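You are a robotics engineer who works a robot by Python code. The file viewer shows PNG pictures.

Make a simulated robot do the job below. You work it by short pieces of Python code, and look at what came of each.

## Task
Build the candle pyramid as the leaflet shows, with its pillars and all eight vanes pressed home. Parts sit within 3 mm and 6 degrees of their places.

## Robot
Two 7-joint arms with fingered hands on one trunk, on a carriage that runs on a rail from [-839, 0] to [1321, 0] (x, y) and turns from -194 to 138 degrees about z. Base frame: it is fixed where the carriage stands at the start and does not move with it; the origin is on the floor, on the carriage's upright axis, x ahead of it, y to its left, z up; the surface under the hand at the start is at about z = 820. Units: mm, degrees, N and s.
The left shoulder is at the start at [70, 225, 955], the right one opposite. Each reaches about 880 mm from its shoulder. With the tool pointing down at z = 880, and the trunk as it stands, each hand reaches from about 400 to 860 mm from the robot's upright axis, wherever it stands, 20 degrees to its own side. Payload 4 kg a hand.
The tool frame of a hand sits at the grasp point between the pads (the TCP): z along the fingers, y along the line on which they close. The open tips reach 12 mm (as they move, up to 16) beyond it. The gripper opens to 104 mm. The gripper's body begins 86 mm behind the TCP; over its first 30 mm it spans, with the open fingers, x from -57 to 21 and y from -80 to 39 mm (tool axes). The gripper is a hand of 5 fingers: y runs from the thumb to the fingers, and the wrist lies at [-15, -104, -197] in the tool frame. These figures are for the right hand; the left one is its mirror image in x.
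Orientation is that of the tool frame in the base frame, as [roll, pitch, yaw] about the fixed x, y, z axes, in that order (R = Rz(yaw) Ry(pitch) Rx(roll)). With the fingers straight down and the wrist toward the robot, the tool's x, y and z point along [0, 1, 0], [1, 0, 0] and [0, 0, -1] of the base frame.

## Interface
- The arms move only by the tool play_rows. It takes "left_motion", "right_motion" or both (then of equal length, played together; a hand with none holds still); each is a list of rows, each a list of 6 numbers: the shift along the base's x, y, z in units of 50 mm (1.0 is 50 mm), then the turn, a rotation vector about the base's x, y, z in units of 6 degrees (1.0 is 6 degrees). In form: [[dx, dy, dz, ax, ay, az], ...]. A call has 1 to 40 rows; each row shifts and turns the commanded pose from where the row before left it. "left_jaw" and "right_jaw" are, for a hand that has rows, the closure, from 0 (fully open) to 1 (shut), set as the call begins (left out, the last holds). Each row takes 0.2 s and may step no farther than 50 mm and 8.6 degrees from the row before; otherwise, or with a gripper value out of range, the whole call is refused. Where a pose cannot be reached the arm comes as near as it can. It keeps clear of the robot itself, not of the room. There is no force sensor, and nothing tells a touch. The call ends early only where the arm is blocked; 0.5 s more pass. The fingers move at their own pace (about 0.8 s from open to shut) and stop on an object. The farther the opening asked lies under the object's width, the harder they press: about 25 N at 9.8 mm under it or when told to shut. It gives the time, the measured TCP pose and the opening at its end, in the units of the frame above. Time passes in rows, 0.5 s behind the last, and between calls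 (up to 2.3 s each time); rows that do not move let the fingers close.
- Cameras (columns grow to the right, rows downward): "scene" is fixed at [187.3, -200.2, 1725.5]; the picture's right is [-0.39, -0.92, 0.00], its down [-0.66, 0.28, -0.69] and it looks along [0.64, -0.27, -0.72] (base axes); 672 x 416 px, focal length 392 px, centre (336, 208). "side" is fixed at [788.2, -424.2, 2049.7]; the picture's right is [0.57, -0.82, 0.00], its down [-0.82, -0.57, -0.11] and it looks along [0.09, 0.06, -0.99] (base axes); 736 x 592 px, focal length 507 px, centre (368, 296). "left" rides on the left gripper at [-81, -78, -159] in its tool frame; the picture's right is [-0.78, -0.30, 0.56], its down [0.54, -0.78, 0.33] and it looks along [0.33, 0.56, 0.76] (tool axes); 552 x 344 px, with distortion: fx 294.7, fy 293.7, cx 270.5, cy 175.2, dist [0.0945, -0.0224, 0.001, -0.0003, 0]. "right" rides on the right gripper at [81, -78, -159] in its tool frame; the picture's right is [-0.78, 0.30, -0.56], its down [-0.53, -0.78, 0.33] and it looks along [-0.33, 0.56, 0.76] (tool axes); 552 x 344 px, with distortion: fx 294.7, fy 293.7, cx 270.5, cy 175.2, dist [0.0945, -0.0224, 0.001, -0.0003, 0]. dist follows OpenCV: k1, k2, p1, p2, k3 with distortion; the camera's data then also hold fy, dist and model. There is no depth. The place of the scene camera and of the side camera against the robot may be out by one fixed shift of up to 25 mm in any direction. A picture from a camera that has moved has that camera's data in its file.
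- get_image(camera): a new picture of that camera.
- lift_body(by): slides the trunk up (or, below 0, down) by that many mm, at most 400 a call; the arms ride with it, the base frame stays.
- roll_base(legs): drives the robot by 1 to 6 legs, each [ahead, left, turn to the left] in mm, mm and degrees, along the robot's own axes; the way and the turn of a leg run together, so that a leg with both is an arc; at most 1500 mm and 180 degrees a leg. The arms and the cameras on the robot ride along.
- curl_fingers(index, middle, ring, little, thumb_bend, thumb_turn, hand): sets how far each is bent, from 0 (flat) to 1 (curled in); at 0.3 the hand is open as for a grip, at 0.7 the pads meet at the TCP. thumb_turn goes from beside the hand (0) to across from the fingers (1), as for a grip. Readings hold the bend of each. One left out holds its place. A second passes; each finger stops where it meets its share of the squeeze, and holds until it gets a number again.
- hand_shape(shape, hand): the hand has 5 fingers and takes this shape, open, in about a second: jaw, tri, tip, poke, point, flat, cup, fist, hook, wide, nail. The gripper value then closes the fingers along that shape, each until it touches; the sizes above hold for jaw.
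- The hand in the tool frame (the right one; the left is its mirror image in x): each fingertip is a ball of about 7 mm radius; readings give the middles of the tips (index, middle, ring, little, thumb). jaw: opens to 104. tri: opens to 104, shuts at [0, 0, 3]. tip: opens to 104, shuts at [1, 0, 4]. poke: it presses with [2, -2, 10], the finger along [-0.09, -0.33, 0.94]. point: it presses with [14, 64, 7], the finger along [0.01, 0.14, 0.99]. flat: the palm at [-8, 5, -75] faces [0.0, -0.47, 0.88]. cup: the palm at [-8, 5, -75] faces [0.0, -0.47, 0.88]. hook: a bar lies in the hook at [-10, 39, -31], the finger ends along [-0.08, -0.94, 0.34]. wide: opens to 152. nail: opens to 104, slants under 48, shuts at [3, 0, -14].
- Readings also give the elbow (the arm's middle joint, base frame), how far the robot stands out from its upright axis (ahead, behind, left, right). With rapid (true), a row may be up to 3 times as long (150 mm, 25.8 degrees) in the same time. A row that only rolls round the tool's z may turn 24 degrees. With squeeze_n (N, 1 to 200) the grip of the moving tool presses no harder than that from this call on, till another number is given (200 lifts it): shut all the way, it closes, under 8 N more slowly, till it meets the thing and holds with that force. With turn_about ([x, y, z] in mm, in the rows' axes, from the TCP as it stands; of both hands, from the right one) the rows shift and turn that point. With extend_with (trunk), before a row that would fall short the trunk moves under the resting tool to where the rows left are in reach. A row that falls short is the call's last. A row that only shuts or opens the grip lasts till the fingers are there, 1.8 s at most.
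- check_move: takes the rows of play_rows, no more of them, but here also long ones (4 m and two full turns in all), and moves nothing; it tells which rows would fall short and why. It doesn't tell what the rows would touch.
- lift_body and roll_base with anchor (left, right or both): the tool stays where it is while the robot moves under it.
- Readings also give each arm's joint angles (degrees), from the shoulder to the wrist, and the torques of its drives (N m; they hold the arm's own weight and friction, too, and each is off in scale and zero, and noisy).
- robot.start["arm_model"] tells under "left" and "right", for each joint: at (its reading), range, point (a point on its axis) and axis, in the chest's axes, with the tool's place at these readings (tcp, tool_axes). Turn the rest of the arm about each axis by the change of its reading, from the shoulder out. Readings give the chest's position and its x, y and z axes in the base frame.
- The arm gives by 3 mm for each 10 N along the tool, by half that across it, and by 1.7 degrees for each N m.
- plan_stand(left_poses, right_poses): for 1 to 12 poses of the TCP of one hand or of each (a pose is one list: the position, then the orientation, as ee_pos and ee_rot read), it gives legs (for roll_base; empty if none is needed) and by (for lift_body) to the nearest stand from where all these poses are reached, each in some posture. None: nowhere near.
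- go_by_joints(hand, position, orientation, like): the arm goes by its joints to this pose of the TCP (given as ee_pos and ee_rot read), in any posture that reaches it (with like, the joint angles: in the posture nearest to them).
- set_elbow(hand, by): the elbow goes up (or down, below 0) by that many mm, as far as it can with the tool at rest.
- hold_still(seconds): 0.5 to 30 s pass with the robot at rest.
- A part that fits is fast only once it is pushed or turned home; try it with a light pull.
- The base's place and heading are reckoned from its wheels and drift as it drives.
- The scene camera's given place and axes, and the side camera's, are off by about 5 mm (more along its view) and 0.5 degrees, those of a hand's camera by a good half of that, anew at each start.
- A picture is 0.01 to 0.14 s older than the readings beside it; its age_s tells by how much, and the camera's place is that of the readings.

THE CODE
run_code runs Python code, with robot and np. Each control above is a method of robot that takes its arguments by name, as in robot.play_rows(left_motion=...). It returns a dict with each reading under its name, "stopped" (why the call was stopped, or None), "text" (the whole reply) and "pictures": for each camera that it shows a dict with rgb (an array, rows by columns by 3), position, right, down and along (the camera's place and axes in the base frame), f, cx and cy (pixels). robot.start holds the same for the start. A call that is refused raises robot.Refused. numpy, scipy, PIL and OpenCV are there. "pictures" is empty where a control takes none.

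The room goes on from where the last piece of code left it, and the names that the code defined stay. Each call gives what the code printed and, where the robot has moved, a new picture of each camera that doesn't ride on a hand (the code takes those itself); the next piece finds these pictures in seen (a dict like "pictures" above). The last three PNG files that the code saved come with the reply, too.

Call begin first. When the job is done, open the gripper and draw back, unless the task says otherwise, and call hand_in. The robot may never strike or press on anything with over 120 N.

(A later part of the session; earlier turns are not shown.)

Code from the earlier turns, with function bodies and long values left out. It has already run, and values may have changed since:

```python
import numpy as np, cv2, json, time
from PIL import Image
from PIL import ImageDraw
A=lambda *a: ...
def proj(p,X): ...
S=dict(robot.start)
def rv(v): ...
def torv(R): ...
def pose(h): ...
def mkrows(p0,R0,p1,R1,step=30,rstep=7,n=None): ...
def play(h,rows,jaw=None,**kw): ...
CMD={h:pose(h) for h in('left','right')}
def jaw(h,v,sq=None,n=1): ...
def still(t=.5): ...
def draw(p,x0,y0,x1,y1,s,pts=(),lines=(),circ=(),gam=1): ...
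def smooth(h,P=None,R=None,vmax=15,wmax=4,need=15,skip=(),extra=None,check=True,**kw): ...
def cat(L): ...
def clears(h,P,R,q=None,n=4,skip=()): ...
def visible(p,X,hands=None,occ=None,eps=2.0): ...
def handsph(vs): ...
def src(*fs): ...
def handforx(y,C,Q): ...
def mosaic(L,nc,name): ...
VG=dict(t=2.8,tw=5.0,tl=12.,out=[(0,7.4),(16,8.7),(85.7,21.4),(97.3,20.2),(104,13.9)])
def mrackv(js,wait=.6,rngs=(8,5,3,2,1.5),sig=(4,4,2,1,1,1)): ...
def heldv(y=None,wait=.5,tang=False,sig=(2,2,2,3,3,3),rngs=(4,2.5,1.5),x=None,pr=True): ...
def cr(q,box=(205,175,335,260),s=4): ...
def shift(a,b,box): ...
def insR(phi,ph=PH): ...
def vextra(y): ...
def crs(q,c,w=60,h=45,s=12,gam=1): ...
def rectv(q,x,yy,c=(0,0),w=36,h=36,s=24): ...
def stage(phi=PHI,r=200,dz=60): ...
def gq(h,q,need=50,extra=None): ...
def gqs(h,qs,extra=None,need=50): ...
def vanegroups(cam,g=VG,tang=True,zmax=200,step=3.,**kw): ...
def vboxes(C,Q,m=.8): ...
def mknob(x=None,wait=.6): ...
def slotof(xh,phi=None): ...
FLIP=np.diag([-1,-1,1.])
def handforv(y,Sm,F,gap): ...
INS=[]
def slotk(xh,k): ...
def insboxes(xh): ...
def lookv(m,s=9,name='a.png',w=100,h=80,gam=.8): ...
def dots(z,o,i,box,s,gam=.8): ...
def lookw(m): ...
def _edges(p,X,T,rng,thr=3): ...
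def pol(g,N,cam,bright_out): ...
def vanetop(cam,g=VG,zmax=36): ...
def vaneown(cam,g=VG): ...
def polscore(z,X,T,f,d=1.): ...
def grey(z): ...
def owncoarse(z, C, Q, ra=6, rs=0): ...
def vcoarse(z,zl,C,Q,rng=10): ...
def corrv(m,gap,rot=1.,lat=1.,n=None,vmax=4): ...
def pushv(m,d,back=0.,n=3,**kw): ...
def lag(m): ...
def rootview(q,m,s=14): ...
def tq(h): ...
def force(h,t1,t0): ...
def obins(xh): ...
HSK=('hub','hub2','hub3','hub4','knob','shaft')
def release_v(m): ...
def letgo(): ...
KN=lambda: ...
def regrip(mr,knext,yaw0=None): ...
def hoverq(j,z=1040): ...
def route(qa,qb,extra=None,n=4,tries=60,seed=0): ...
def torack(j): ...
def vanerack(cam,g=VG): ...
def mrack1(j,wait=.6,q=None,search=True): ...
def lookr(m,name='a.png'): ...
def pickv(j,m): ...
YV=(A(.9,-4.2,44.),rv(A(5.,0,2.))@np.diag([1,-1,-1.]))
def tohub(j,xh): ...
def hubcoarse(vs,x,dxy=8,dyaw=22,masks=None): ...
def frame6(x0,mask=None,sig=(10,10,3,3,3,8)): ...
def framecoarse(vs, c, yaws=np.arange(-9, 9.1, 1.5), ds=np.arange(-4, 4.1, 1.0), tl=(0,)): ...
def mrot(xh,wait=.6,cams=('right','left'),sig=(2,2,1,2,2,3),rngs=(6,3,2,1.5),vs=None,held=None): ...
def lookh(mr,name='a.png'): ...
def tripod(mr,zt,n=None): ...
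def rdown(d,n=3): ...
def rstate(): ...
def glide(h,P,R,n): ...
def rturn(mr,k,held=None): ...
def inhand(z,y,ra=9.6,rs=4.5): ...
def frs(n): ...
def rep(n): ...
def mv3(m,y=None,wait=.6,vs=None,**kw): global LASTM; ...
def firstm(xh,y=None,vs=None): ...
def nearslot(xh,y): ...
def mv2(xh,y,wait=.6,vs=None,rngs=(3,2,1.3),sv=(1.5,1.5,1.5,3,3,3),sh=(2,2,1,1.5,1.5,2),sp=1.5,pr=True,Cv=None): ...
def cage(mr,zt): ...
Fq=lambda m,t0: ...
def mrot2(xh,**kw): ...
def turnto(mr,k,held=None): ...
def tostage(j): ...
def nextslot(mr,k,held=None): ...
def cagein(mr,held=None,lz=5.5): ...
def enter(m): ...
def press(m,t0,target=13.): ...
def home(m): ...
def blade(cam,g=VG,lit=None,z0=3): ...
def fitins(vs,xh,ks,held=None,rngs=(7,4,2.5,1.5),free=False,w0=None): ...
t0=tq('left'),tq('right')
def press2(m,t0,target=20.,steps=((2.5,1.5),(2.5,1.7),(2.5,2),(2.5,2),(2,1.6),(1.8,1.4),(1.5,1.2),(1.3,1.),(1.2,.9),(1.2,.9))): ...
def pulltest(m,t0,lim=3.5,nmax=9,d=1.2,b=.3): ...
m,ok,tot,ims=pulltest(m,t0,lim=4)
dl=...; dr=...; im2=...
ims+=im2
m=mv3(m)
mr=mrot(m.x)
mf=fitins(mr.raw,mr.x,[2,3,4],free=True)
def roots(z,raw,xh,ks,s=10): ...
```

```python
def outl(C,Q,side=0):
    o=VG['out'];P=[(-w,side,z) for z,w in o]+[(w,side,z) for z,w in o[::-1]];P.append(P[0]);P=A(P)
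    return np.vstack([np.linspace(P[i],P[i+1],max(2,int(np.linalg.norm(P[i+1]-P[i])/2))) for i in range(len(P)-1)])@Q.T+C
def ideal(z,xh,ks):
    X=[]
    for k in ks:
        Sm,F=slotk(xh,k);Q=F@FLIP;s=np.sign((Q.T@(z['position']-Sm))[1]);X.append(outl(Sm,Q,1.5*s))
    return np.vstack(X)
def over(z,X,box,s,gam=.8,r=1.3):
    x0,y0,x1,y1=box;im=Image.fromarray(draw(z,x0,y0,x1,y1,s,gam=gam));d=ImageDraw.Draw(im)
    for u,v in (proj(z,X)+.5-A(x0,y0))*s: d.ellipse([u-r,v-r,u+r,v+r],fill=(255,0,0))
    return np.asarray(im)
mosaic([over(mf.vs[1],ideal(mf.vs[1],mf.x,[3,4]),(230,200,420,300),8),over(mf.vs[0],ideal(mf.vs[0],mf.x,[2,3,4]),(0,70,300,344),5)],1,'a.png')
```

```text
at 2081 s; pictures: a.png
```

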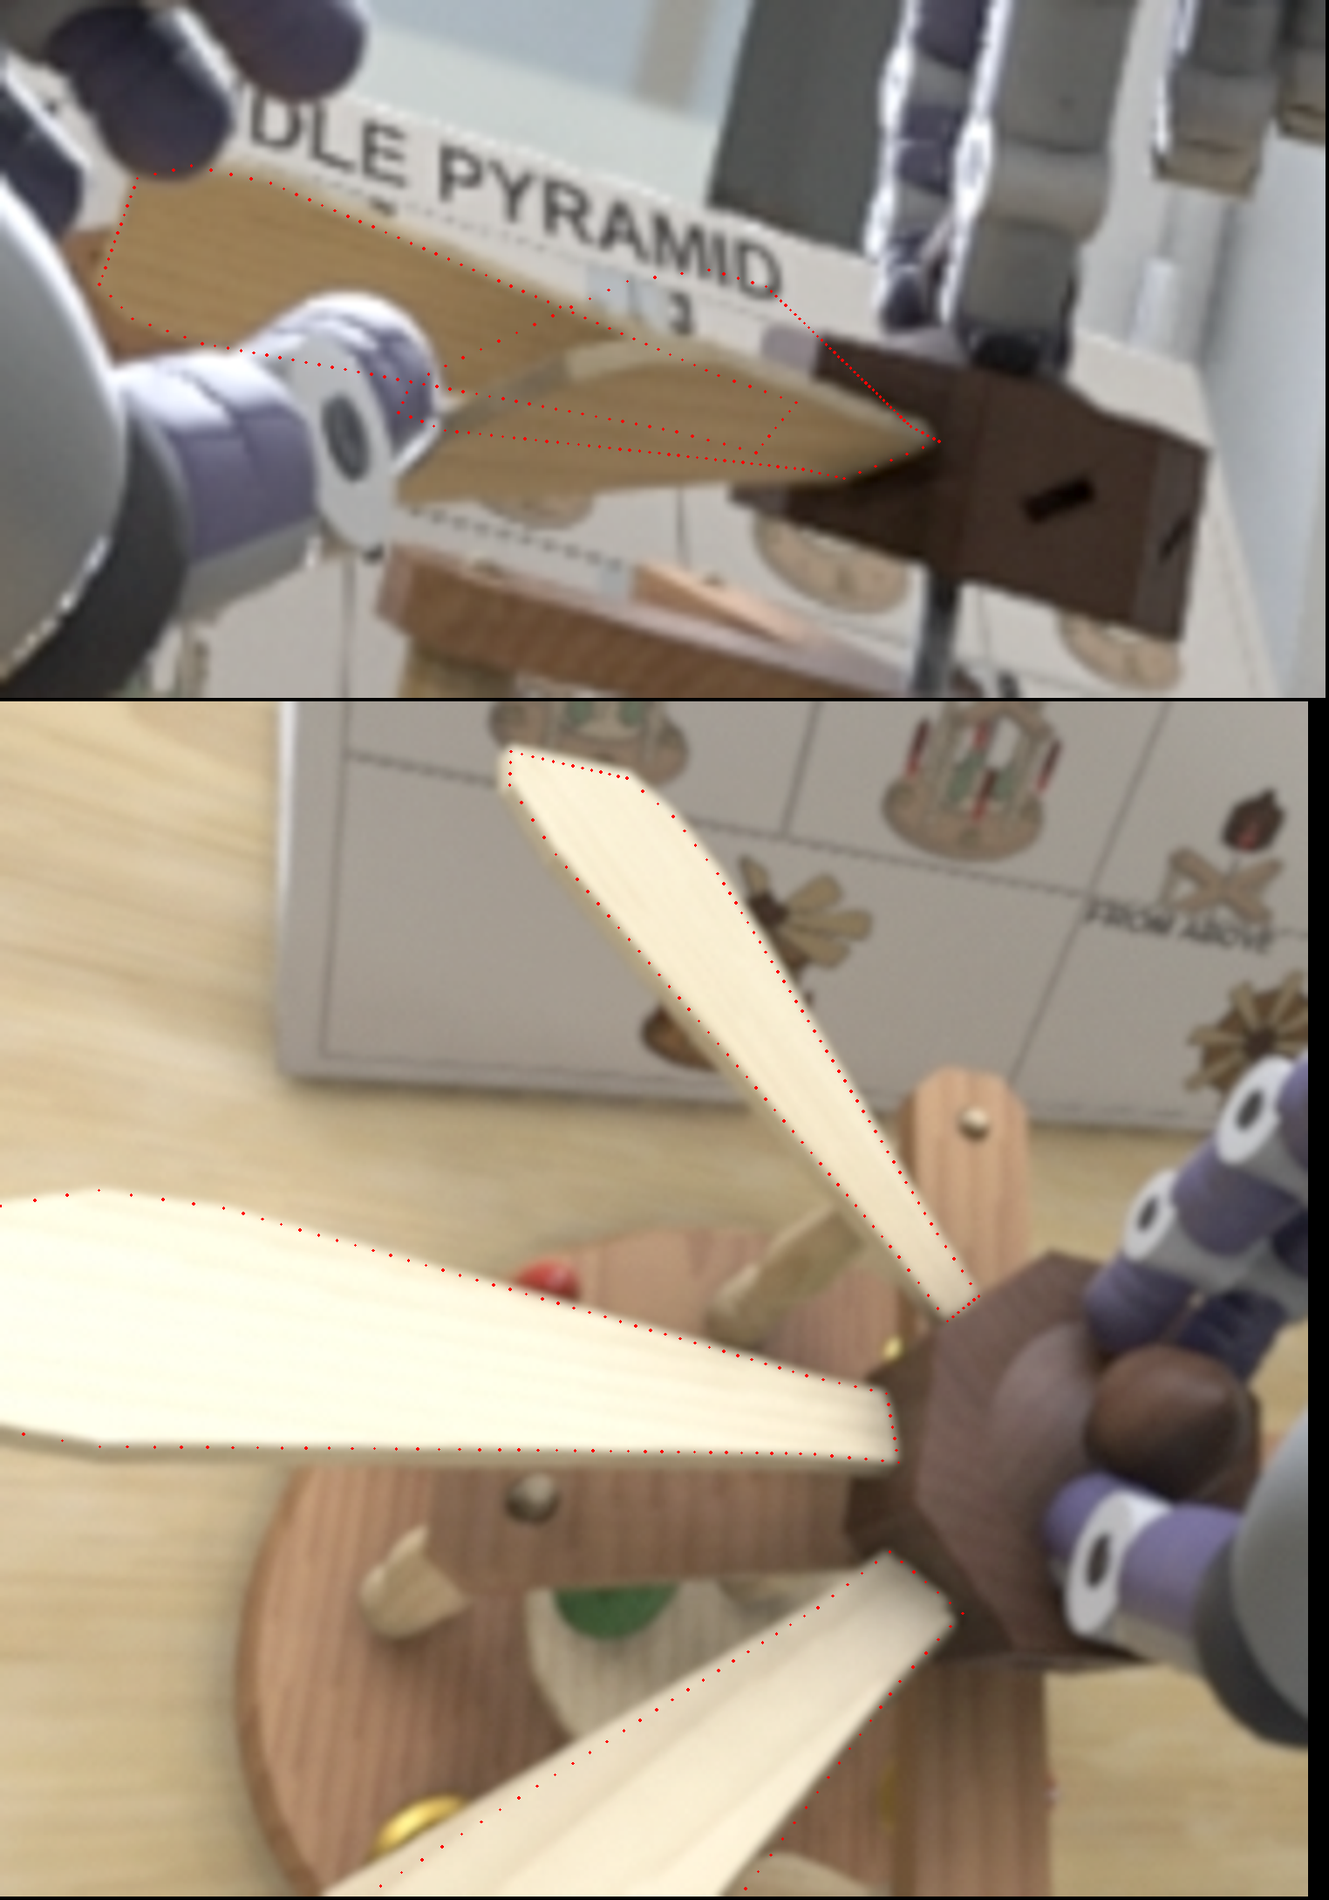

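```python
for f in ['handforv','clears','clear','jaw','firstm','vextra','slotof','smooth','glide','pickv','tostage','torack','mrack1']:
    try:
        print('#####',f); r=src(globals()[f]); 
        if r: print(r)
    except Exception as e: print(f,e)
print(YV,HSK,m.y)
print(A(S['left_fingertips']))
```

```text
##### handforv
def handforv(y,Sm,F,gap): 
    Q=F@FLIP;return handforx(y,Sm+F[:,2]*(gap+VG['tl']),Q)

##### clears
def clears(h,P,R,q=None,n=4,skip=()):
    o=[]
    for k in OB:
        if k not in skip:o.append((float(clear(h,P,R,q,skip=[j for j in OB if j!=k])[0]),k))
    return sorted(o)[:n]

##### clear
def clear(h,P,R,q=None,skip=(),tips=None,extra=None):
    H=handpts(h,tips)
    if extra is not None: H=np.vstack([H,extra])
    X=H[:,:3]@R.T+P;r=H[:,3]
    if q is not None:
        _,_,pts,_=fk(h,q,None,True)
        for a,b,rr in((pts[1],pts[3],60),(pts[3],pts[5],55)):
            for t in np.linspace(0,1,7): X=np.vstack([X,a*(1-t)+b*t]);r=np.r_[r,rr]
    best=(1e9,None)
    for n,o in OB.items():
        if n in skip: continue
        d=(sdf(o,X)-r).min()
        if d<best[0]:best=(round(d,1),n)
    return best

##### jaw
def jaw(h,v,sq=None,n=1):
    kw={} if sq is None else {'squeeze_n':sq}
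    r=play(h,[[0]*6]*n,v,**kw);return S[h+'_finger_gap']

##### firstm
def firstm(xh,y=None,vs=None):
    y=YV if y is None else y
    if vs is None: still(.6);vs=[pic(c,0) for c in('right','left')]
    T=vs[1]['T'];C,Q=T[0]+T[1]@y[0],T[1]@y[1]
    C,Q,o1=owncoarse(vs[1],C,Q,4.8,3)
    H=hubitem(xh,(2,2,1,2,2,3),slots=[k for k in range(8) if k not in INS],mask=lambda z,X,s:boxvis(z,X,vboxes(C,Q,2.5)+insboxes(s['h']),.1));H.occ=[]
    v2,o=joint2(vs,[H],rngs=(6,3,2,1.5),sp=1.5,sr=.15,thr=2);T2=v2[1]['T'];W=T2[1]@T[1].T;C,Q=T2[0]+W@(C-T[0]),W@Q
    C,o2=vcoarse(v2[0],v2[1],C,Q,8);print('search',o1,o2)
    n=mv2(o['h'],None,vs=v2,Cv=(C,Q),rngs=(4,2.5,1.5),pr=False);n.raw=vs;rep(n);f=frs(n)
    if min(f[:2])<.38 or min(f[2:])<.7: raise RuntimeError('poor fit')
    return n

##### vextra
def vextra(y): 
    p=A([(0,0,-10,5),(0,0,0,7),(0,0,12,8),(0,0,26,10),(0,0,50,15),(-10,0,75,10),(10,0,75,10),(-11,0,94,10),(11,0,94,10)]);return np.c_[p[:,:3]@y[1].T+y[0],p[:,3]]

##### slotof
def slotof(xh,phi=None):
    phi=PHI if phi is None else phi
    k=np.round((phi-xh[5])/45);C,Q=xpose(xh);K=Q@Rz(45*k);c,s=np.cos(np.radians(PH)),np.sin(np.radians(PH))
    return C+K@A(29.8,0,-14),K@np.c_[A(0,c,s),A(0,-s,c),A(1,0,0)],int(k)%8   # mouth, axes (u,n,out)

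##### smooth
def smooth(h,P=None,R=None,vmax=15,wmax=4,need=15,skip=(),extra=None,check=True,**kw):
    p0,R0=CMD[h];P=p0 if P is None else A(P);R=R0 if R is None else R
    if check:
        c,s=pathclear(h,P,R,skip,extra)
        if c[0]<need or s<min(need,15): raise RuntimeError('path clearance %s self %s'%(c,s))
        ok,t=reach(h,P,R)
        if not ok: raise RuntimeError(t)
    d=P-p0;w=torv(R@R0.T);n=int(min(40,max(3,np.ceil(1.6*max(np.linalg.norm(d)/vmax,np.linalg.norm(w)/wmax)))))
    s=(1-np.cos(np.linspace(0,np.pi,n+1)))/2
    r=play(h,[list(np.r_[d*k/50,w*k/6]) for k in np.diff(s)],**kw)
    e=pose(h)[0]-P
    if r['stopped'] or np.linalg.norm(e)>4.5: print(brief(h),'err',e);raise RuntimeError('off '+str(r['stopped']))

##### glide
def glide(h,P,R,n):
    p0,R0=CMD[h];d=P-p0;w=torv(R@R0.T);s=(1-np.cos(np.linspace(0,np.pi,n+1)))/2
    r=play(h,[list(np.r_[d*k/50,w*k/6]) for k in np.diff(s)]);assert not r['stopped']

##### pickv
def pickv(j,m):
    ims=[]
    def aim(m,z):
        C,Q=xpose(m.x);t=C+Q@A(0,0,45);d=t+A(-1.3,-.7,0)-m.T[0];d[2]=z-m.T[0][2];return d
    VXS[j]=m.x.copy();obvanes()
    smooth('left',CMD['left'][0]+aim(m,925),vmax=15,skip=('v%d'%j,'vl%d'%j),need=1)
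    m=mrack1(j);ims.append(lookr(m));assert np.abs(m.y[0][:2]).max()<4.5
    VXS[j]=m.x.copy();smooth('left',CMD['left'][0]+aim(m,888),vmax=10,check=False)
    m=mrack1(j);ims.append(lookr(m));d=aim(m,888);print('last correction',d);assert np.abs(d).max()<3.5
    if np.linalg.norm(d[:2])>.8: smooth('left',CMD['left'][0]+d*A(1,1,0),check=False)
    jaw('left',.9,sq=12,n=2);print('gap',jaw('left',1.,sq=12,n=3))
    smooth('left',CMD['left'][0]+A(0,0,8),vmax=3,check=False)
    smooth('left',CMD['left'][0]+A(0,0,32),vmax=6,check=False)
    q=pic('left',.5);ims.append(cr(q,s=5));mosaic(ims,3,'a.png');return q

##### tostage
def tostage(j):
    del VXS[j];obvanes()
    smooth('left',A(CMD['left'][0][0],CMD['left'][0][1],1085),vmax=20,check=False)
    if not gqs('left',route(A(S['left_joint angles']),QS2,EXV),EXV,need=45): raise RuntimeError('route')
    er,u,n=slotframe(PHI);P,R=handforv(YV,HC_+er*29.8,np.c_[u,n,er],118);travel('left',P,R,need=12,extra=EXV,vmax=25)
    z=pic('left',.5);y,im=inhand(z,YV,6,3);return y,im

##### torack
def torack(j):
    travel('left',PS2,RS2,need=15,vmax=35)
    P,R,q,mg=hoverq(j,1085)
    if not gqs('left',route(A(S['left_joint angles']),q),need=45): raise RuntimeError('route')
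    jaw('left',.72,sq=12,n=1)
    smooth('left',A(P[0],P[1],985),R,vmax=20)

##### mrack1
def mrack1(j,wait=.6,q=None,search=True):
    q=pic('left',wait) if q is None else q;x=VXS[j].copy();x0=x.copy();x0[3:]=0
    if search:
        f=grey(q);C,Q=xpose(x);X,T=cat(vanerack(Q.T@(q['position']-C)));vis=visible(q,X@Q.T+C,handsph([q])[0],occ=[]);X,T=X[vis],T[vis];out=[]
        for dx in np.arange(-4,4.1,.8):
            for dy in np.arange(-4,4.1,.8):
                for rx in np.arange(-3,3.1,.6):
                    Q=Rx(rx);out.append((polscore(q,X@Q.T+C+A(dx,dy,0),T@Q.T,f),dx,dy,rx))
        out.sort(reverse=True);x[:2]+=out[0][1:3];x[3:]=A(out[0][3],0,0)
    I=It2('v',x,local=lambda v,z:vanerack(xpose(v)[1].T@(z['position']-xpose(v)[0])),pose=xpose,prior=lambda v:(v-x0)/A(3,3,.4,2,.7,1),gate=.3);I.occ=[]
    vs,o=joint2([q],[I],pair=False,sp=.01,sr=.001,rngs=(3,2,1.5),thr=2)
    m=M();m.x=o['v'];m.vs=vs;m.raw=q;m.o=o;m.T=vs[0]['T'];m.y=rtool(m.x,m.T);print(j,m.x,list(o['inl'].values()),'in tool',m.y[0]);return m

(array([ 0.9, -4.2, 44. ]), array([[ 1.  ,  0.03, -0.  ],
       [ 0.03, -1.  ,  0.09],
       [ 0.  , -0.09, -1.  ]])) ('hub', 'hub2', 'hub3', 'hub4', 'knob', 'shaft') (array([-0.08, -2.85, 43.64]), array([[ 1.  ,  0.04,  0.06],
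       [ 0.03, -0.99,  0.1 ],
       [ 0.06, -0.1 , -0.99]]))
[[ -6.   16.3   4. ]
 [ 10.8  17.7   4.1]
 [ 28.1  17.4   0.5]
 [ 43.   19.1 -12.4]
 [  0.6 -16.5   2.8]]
at 2081 s; pictures: none, as the robot has not moved
```

```python
def fitone(vs,xh,k,rngs=(4,2.5,1.5)):
    # coarse search for droop, then fit
    Sm,F=slotk(xh,k);out=[];f=[grey(v) for v in vs];hs=handsph(vs)
    for a in np.arange(-2,7.1,1.):
        for b in np.arange(-6,4.1,1.):
            Q=F@rv(A(a,b,0))@FLIP;sc=0
            for i,z in enumerate(vs):
                X,T=cat(blade(Q.T@(z['position']-Sm)));X=X@Q.T+Sm;T=T@Q.T;vis=visible(z,X,hs[i],occ=[])
                if vis.sum()>5: sc+=polscore(z,X[vis],T[vis],f[i])
            out.append((sc,a,b))
    out.sort(reverse=True);return out[:4]
print(fitone(mf.vs,mf.x,4));print(fitone(mf.vs,mf.x,3));print(fitone(mf.vs,mf.x,2))
print('gap',jaw('left',.72,sq=12,n=2))
Sm,F=slotk(mf.x,4)
for g in (60,30,0,-10.3):
    P,R=handforv(YV,Sm,F,g);print(g,P-CMD['left'][0],torv(R@CMD['left'][1].T),clears('left',P,R,n=4))
```

```text
[(np.float32(43.292892), np.float64(4.0), np.float64(-5.0)), (np.float32(39.9401), np.float64(4.0), np.float64(-4.0)), (np.float32(35.627735), np.float64(5.0), np.float64(-5.0)), (np.float32(35.409416), np.float64(5.0), np.float64(-4.0))]
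[(np.float32(51.914948), np.float64(0.0), np.float64(0.0)), (np.float32(50.06018), np.float64(-1.0), np.float64(1.0)), (np.float32(48.07035), np.float64(0.0), np.float64(-1.0)), (np.float32(47.623707), np.float64(-1.0), np.float64(0.0))]
[(np.float32(51.32148), np.float64(-2.0), np.float64(3.0)), (np.float32(51.102085), np.float64(-1.0), np.float64(2.0)), (np.float32(49.71901), np.float64(-1.0), np.float64(3.0)), (np.float32(49.57301), np.float64(-2.0), np.float64(4.0))]
gap 30.2
60 [-23.11 -20.    -1.67] [-4.24  0.62  0.18] [(11.6, 'w4_4'), (46.6, 'w4_3'), (54.9, 'w3_4'), (63.4, 'w4_2')]
30 [-44.99 -40.52  -2.24] [-4.24  0.62  0.18] [(9.9, 'w4_4'), (21.3, 'w4_3'), (33.6, 'w3_4'), (35.5, 'w4_2')]
0 [-66.86 -61.04  -2.8 ] [-4.24  0.62  0.18] [(10.7, 'w4_3'), (11.9, 'w4_4'), (13.6, 'w3_4'), (14.1, 'w4_2')]
-10.3 [-74.37 -68.09  -3.  ] [-4.24  0.62  0.18] [(8.8, 'w3_3'), (9.3, 'w3_4'), (11.0, 'w4_3'), (11.1, 'w4_2')]
at 2083 s; pictures: scene, side
```

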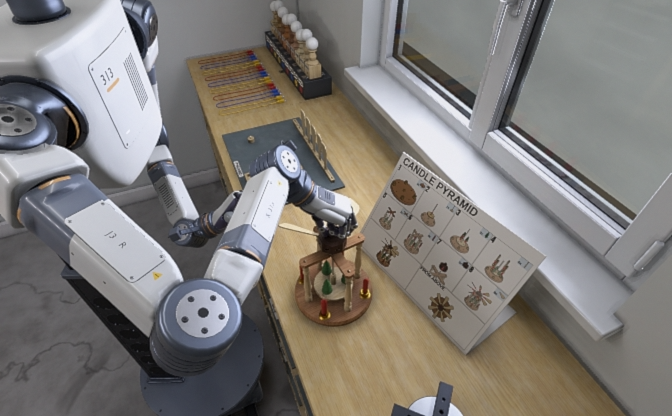

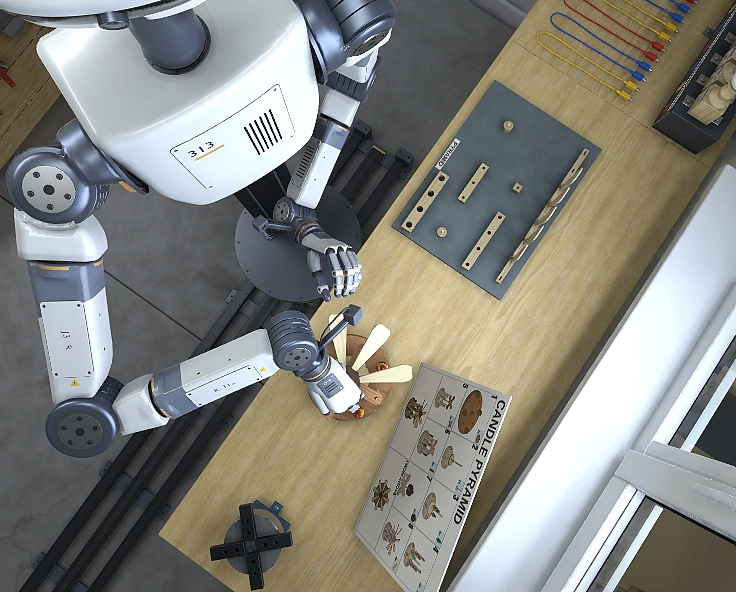

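```python
YN=(A(0.5,-3.2,44.),rv(A(4.5,-1.5,2.))@np.diag([1,-1,-1.]))
print(torv(YV[1]@np.diag([1,-1,-1.])))
dz=F@A(-2,-3,0)
P,R=handforv(YN,Sm,F,60);smooth('left',P+dz*1.5,R,vmax=10,check=False)
P,R=handforv(YN,Sm,F,-10.3);print(clears('left',P+dz,R,n=5));smooth('left',P+dz*.8,R,vmax=10,check=False)
mr=mrot(mf.x);print(fitone(mr.vs,mr.x,4))
mosaic([np.asarray(Image.fromarray(r['rgb']).resize((1104,688),Image.BICUBIC)) for r in mr.raw],1,'a.png')
```

```text
[5. 0. 2.]
[(7.5, 'w4_2'), (7.5, 'w4_3'), (11.5, 'w3_3'), (11.8, 'w3_4'), (12.3, 'w4_4')]
hub [ 712.2 -431.3 1046.5    3.    -1.2 -136.4] top in tool [-0.7 -1.5 13.2] ['50/74', '80/105', '46/92', '63/90'] D [[-0.9, -0.9, -0.7], [-0.5, 0.4, 0.7]] yaw 6.5
[(np.float32(43.753296), np.float64(4.0), np.float64(-4.0)), (np.float32(41.26439), np.float64(3.0), np.float64(-5.0)), (np.float32(39.649647), np.float64(5.0), np.float64(-3.0)), (np.float32(38.593735), np.float64(5.0), np.float64(-4.0))]
at 2088 s; pictures: scene, side, a.png
```

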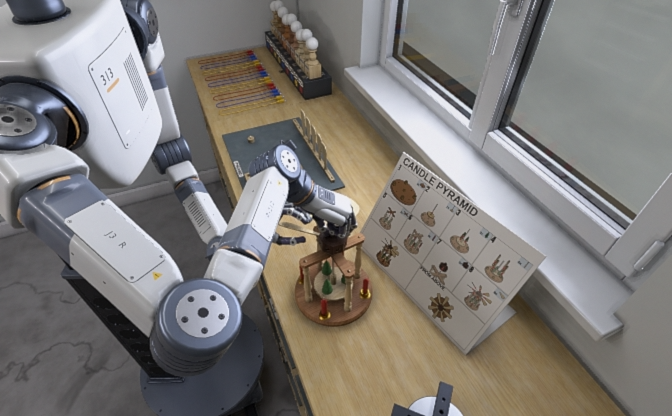

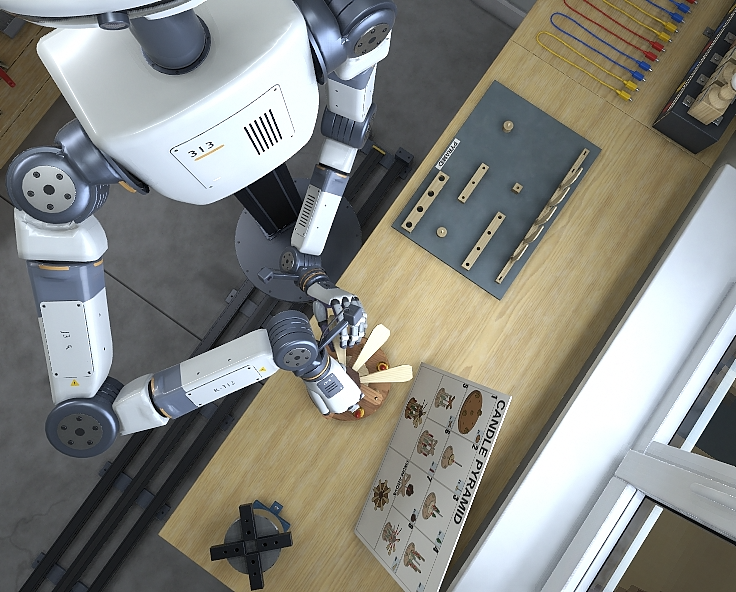

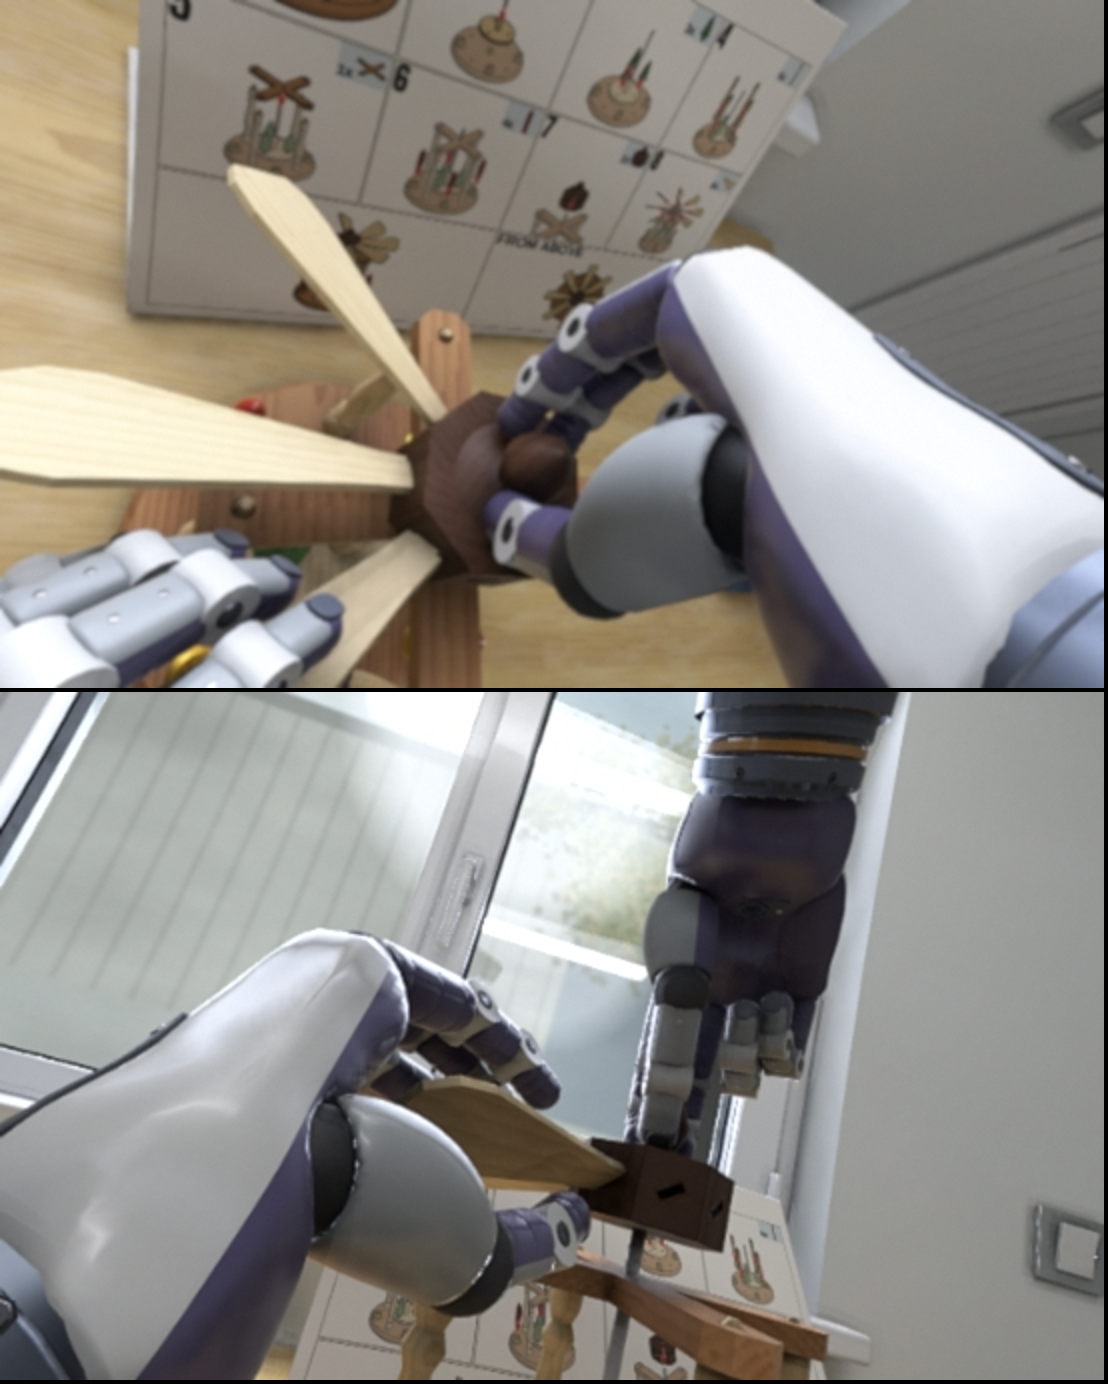

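```python
Sm,F=slotk(mr.x,4);Q=F@rv(A(4,-4.2,0))@FLIP;C=Sm+F[:,2]*.6
P,R=handforx(YN,C,Q);T=mr.vs[1]['T'];p0,R0=CMD['left'];print(P-T[0],torv(R@T[1].T),clears('left',P,R,n=5,skip=['w4_%d'%i for i in range(5)]))
# keep the hand's orientation (ideal), only shift so that the pads meet the blade's middle
g=C+Q@A(0,0,41);d=g-(T[0]+T[1]@A(0,1,3));print(d)
play('left',mkrows(p0,R0,p0+d,R0,n=3));t0=tq('left'),tq('right')
jaw('left',.88,sq=12,n=2);print(jaw('left',1.,sq=25,n=3))
T=pose('left');y=(T[1].T@(C-T[0]),T[1].T@Q);print(y[0],torv(y[1]@np.diag([1,-1,-1.])))
m.x=mr.x;m=mv3(m,y=y);print(lag(m),*Fq(m,t0));lookv(m)
```

```text
[-0.64 -1.04 -0.62] [-2.38  3.05 -0.67] [(9.4, 'w3_3'), (10.1, 'w3_4'), (11.5, 'w3_2'), (19.1, 'xa'), (20.1, 'w3_1')]
[-0.41 -1.6  -2.11]
0.1
[-4.17 -0.35 44.87] [ 1.97 -4.46  1.55]
  searched [27.52 -1.2  -3.    0.75 -1.5 ] [27.67  0.5  -1.  ]
2093.2 e [ 2.06  4.38 -7.91] rot [-2.3 -0.  -1.8] | hub [ 713.9 -429.1 1045.9    2.1    1.8 -136.2] y [-5.3  1.7 39.4] [ 5.8 -1.5  2.2] ['59/80', '72/100', '34/35']
Traceback (most recent call last):
  File "code331", line 9, in <module>
    m.x=mr.x;m=mv3(m,y=y);print(lag(m),*Fq(m,t0));lookv(m)
               ~~~^^^^^^^
  File "code302", line 11, in mv3
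    if f[2]<.6 or f[3]<.6: rep(n);raise RuntimeError('vane lost')
                                  ^^^^^^^^^^^^^^^^^^^^^^^^^^^^^^^
RuntimeError: vane lost
at 2093 s; pictures: scene, side
```

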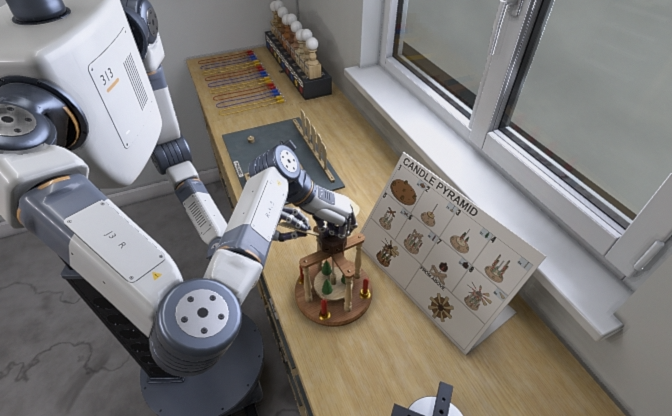

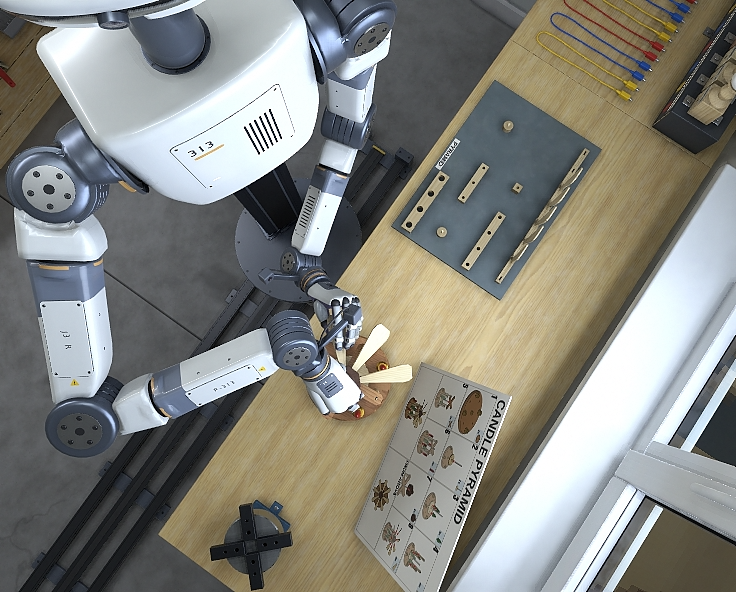

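```python
INS.remove(4);obins(m.x)
m=mv3(m,y=y);print(lag(m),*Fq(m,t0));lookv(m)
```

```text
2093.9 e [  0.28   0.42 -11.87] rot [ 0.3 -1.6 -1.5] | hub [ 714.1 -428.5 1046.8    2.2    1.7 -136.2] y [-3.5 -3.2 42.4] [ 3.3 -3.1  1.7] ['56/77', '71/102', '31/33', '40/41']
lagL [-0.22  1.05  0.83] lagR [ 2.83  6.94 -1.37] hub [ 714.11 -428.47] [-0.58 -1.81  1.35] [0.36 0.61 0.67]
at 2094 s; pictures: scene, side, a.png
```

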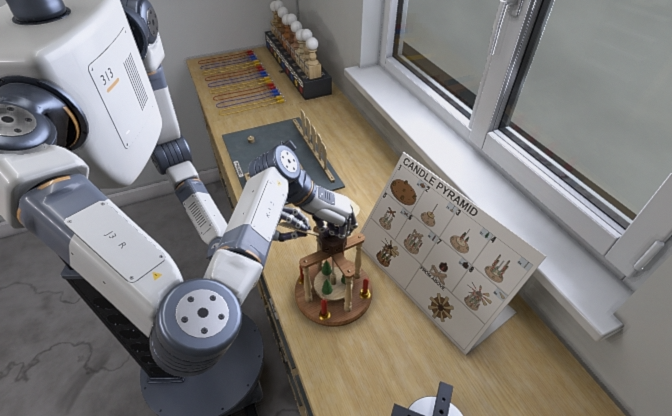

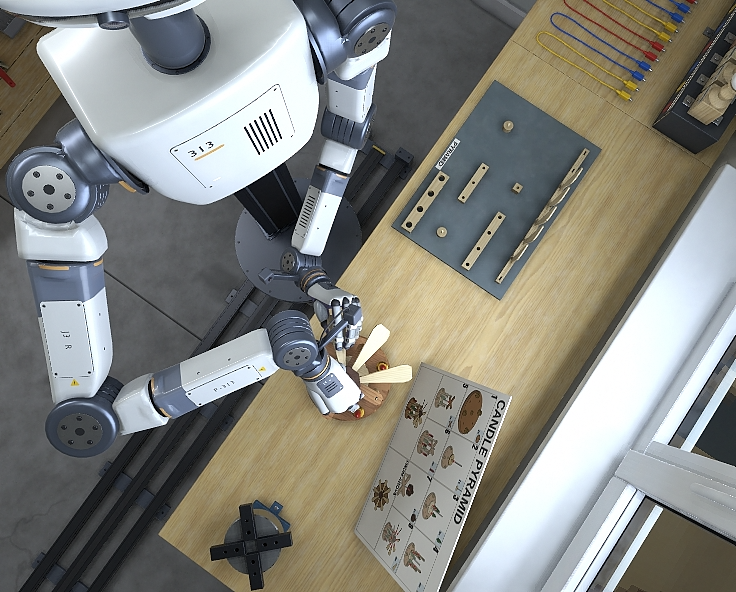

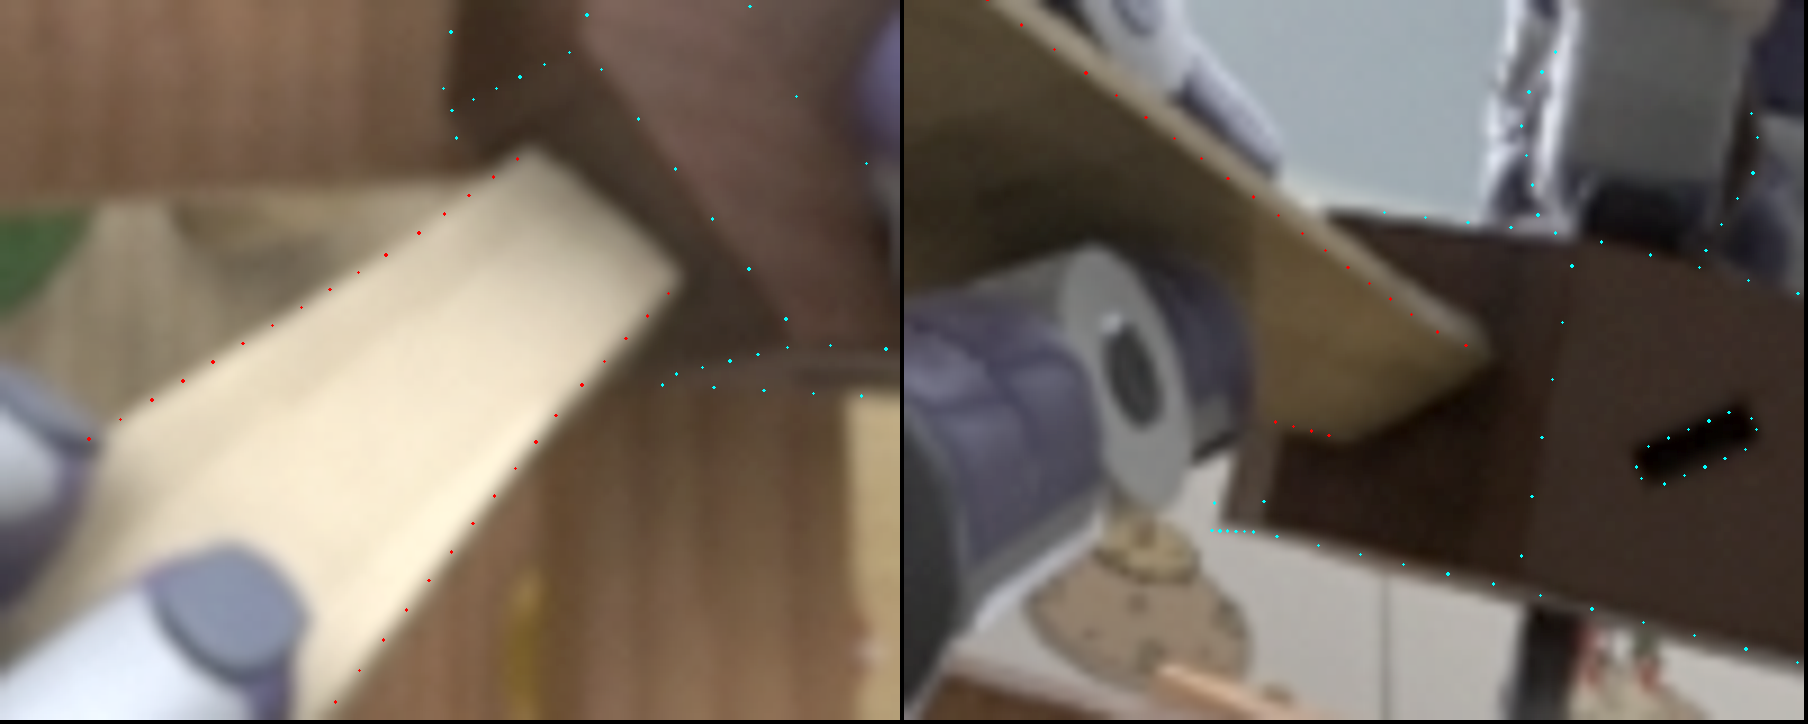

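```python
def drooptest(m,k):
    still(.4);mr=mrot(m.x,held=m.y);o=fitone(mr.vs,mr.x,k);print('droop',[(round(float(a),1),int(b),int(c)) for a,b,c in o[:3]]);return mr,o[0]
print(jaw('left',.86,sq=12,n=3))
mr,o=drooptest(m,4)
mosaic([over(mr.vs[1],ideal(mr.vs[1],mr.x,[4]),(190,180,360,280),8),over(mr.vs[0],ideal(mr.vs[0],mr.x,[4]),(100,244,270,344),8)],1,'a.png')
```

```text
13.3
Traceback (most recent call last):
  File "code333", line 5, in <module>
    mr,o=drooptest(m,4)
         ~~~~~~~~~^^^^^
  File "code333", line 3, in drooptest
    still(.4);mr=mrot(m.x,held=m.y);o=fitone(mr.vs,mr.x,k);print('droop',[(round(float(a),1),int(b),int(c)) for a,b,c in o[:3]]);return mr,o[0]
    ~~~~~^^^^
  File "code28", line 16, in still
    def still(t=.5): return upd(robot.hold_still(seconds=t))
                                ~~~~~~~~~~~~~~~~^^^^^^^^^^^
Refused: 0.4 is not a number from 0.5 to 30
at 2095 s; pictures: scene, side
```

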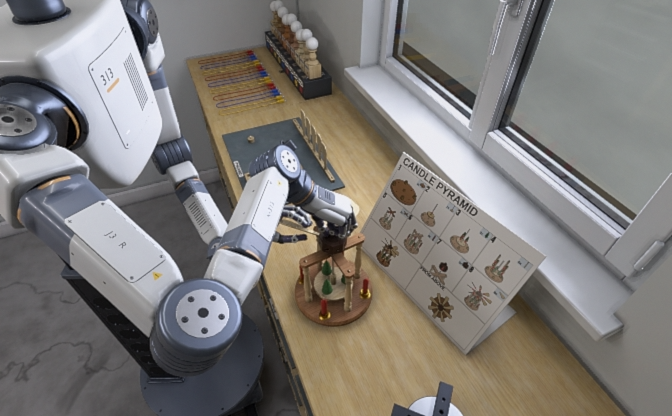

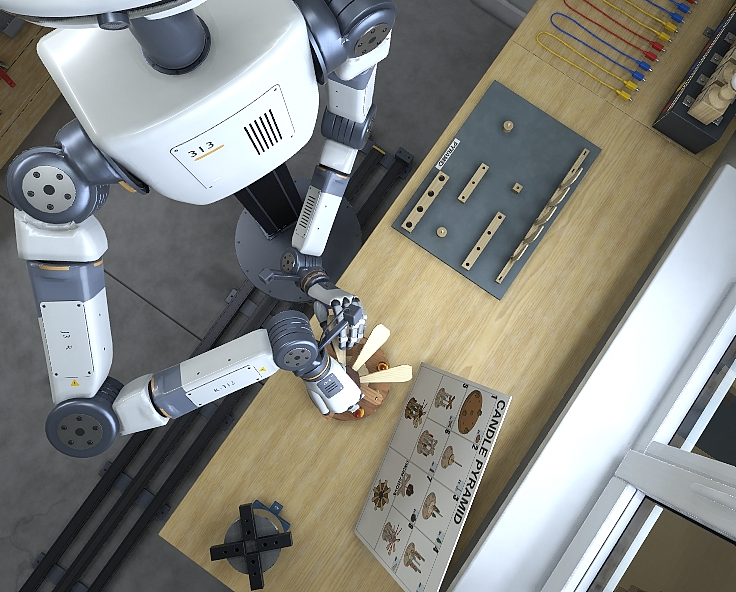

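```python
def drooptest(m,k):
    mr=mrot(m.x,held=m.y);o=fitone(mr.vs,mr.x,k);print('droop',[(round(float(a),1),int(b),int(c)) for a,b,c in o[:3]]);return mr,o[0]
mr,o=drooptest(m,4)
mosaic([over(mr.vs[1],ideal(mr.vs[1],mr.x,[4]),(190,180,360,280),8),over(mr.vs[0],ideal(mr.vs[0],mr.x,[4]),(100,244,270,344),8)],1,'a.png')
```

```text
hub [ 712.7 -429.7 1046.6    2.1   -0.6 -136.5] top in tool [-0.7 -2.  13.1] ['46/72', '83/110', '49/91', '81/108'] D [[-0.8, -1.8, 0.9], [-0.6, 0.1, 0.1]] yaw 6.2
droop [(35.9, 0, 0), (33.8, 1, 1), (31.9, -1, -1)]
at 2096 s; pictures: scene, side, a.png
```

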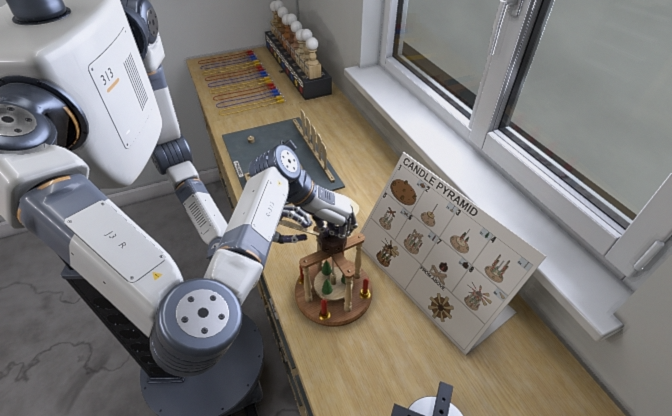

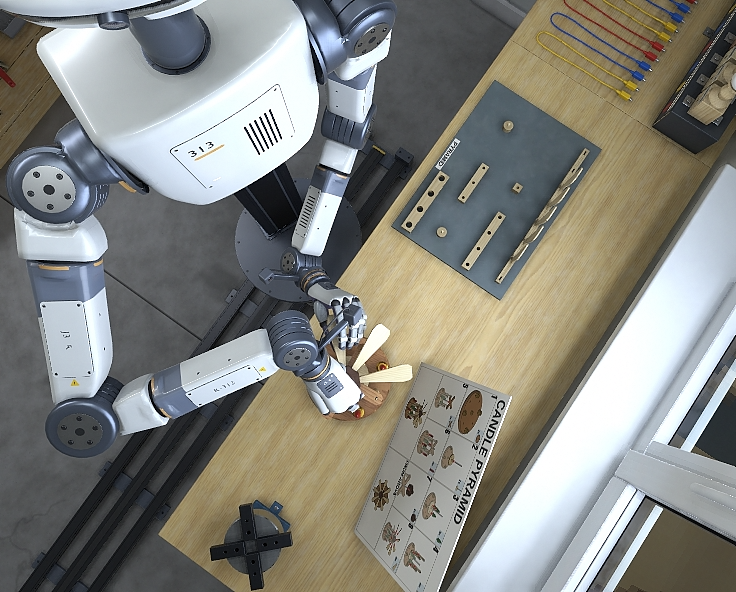

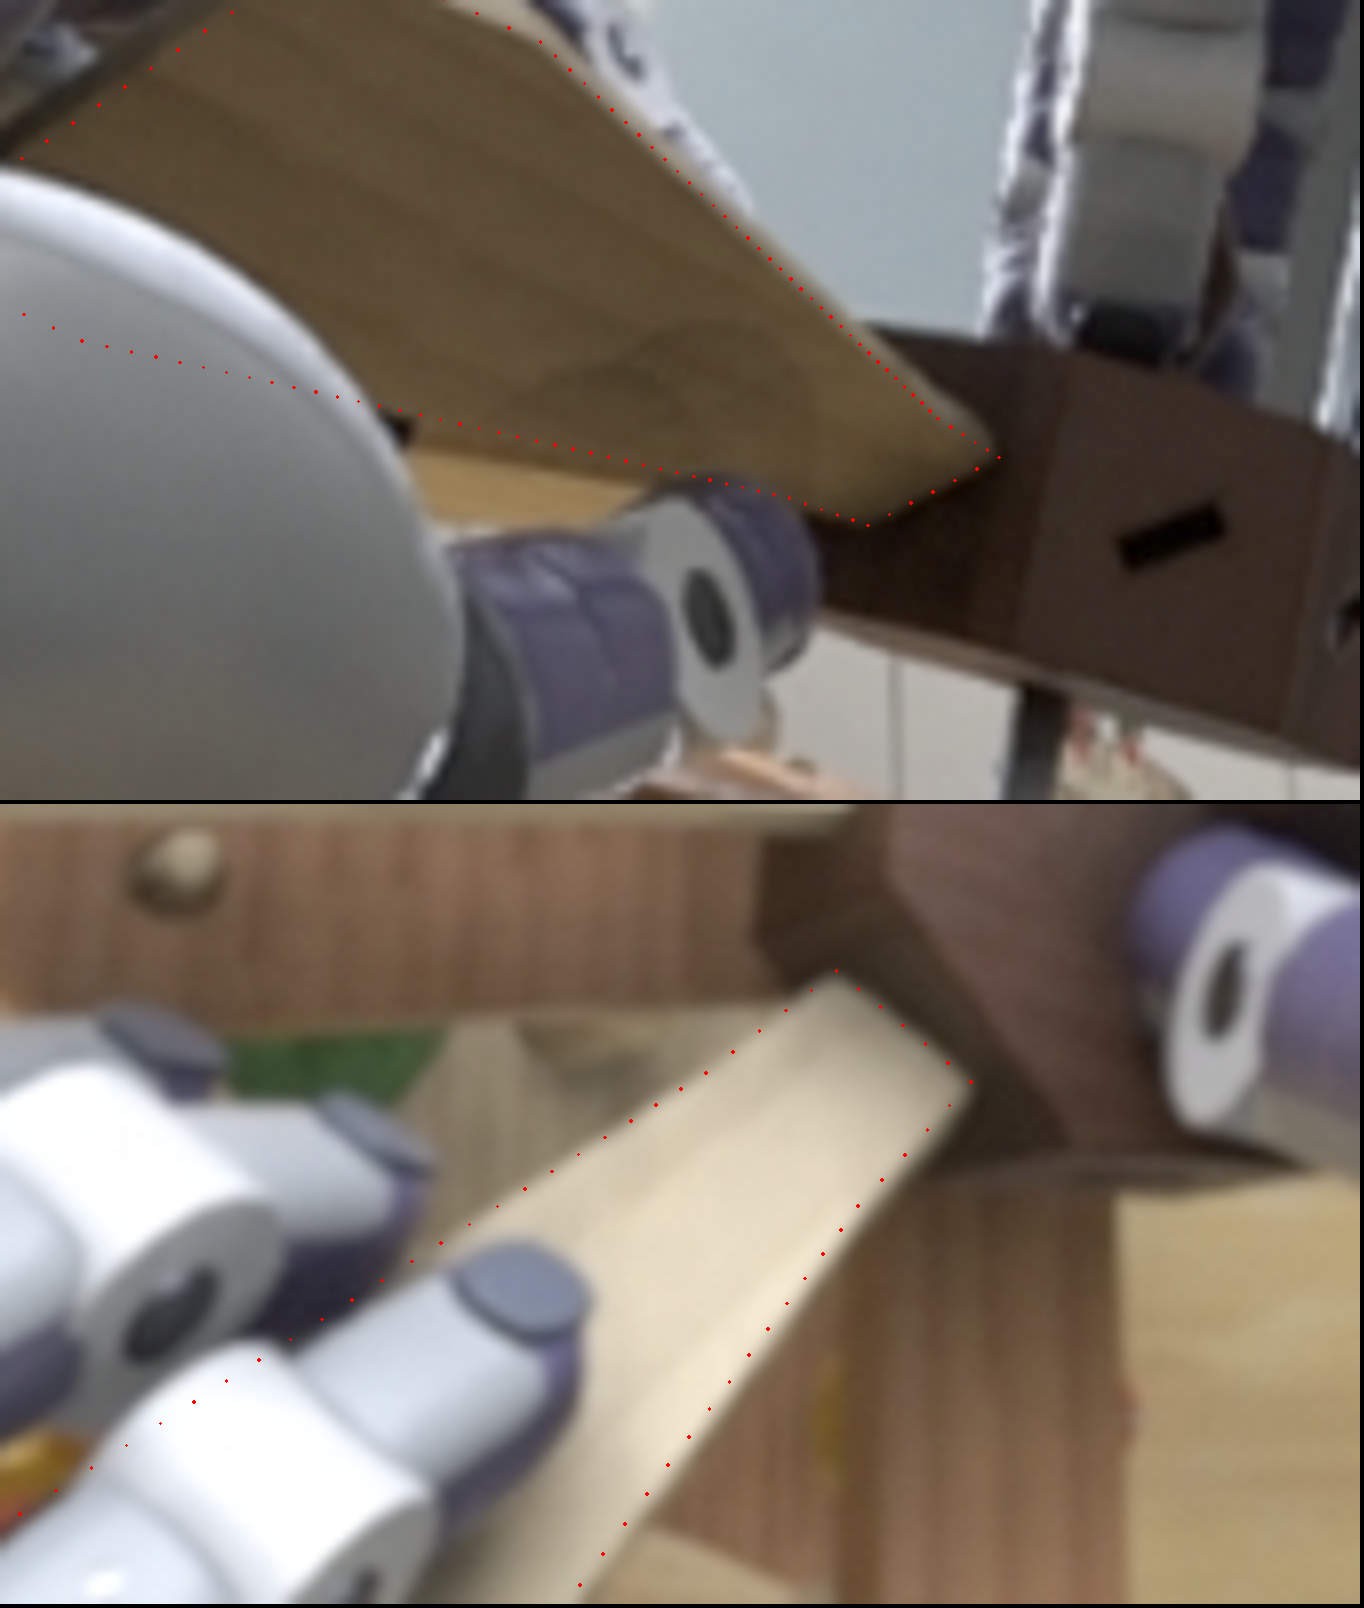

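```python
def leave(mr,k,jw=.76):
    print('gap',jaw('left',jw,sq=12,n=2))
    Sm,F=slotk(mr.x,k);T=mr.vs[1]['T'];g=Sm+F[:,2]*41;d=F.T@(g-(T[0]+T[1]@A(0,0,3)));print('off-centre',d);d[2]=0;d[0]=min(d[0],0)*0
    p0,R0=CMD['left'];smooth('left',p0+F@d+F[:,2]*15,vmax=6,check=False)
    smooth('left',CMD['left'][0]+F[:,2]*90,vmax=12,check=False)
    if k not in INS: INS.append(k)
    mr=mrot(mr.x);obins(mr.x)
    for j in INS[-2:]: print(j,'droop',[(round(float(a),1),int(b),int(c)) for a,b,c in fitone(mr.vs,mr.x,j)[:3]])
    mosaic([over(mr.vs[1],ideal(mr.vs[1],mr.x,INS[-2:]),(230,200,420,300),7),over(mr.vs[0],ideal(mr.vs[0],mr.x,INS[-3:]),(0,70,330,344),4)],1,'a.png')
    return mr
mr=leave(mr,4)
```

```text
gap 23.4
off-centre [2.78 2.69 0.57]
hub [ 712.8 -429.9 1046.5    1.6   -0.1 -136.1] top in tool [-0.1 -1.8 13.1] ['39/66', '58/81', '72/115', '94/133'] D [[-0.9, -1.6, 1.1], [-0.8, 1.8, -0.3]] yaw 6.3
3 droop [(47.6, 0, 0), (44.9, -1, 1), (40.5, 0, 1)]
4 droop [(37.6, 0, 0), (37.3, 0, -1), (37.2, 1, 0)]
at 2103 s; pictures: scene, side, a.png
```

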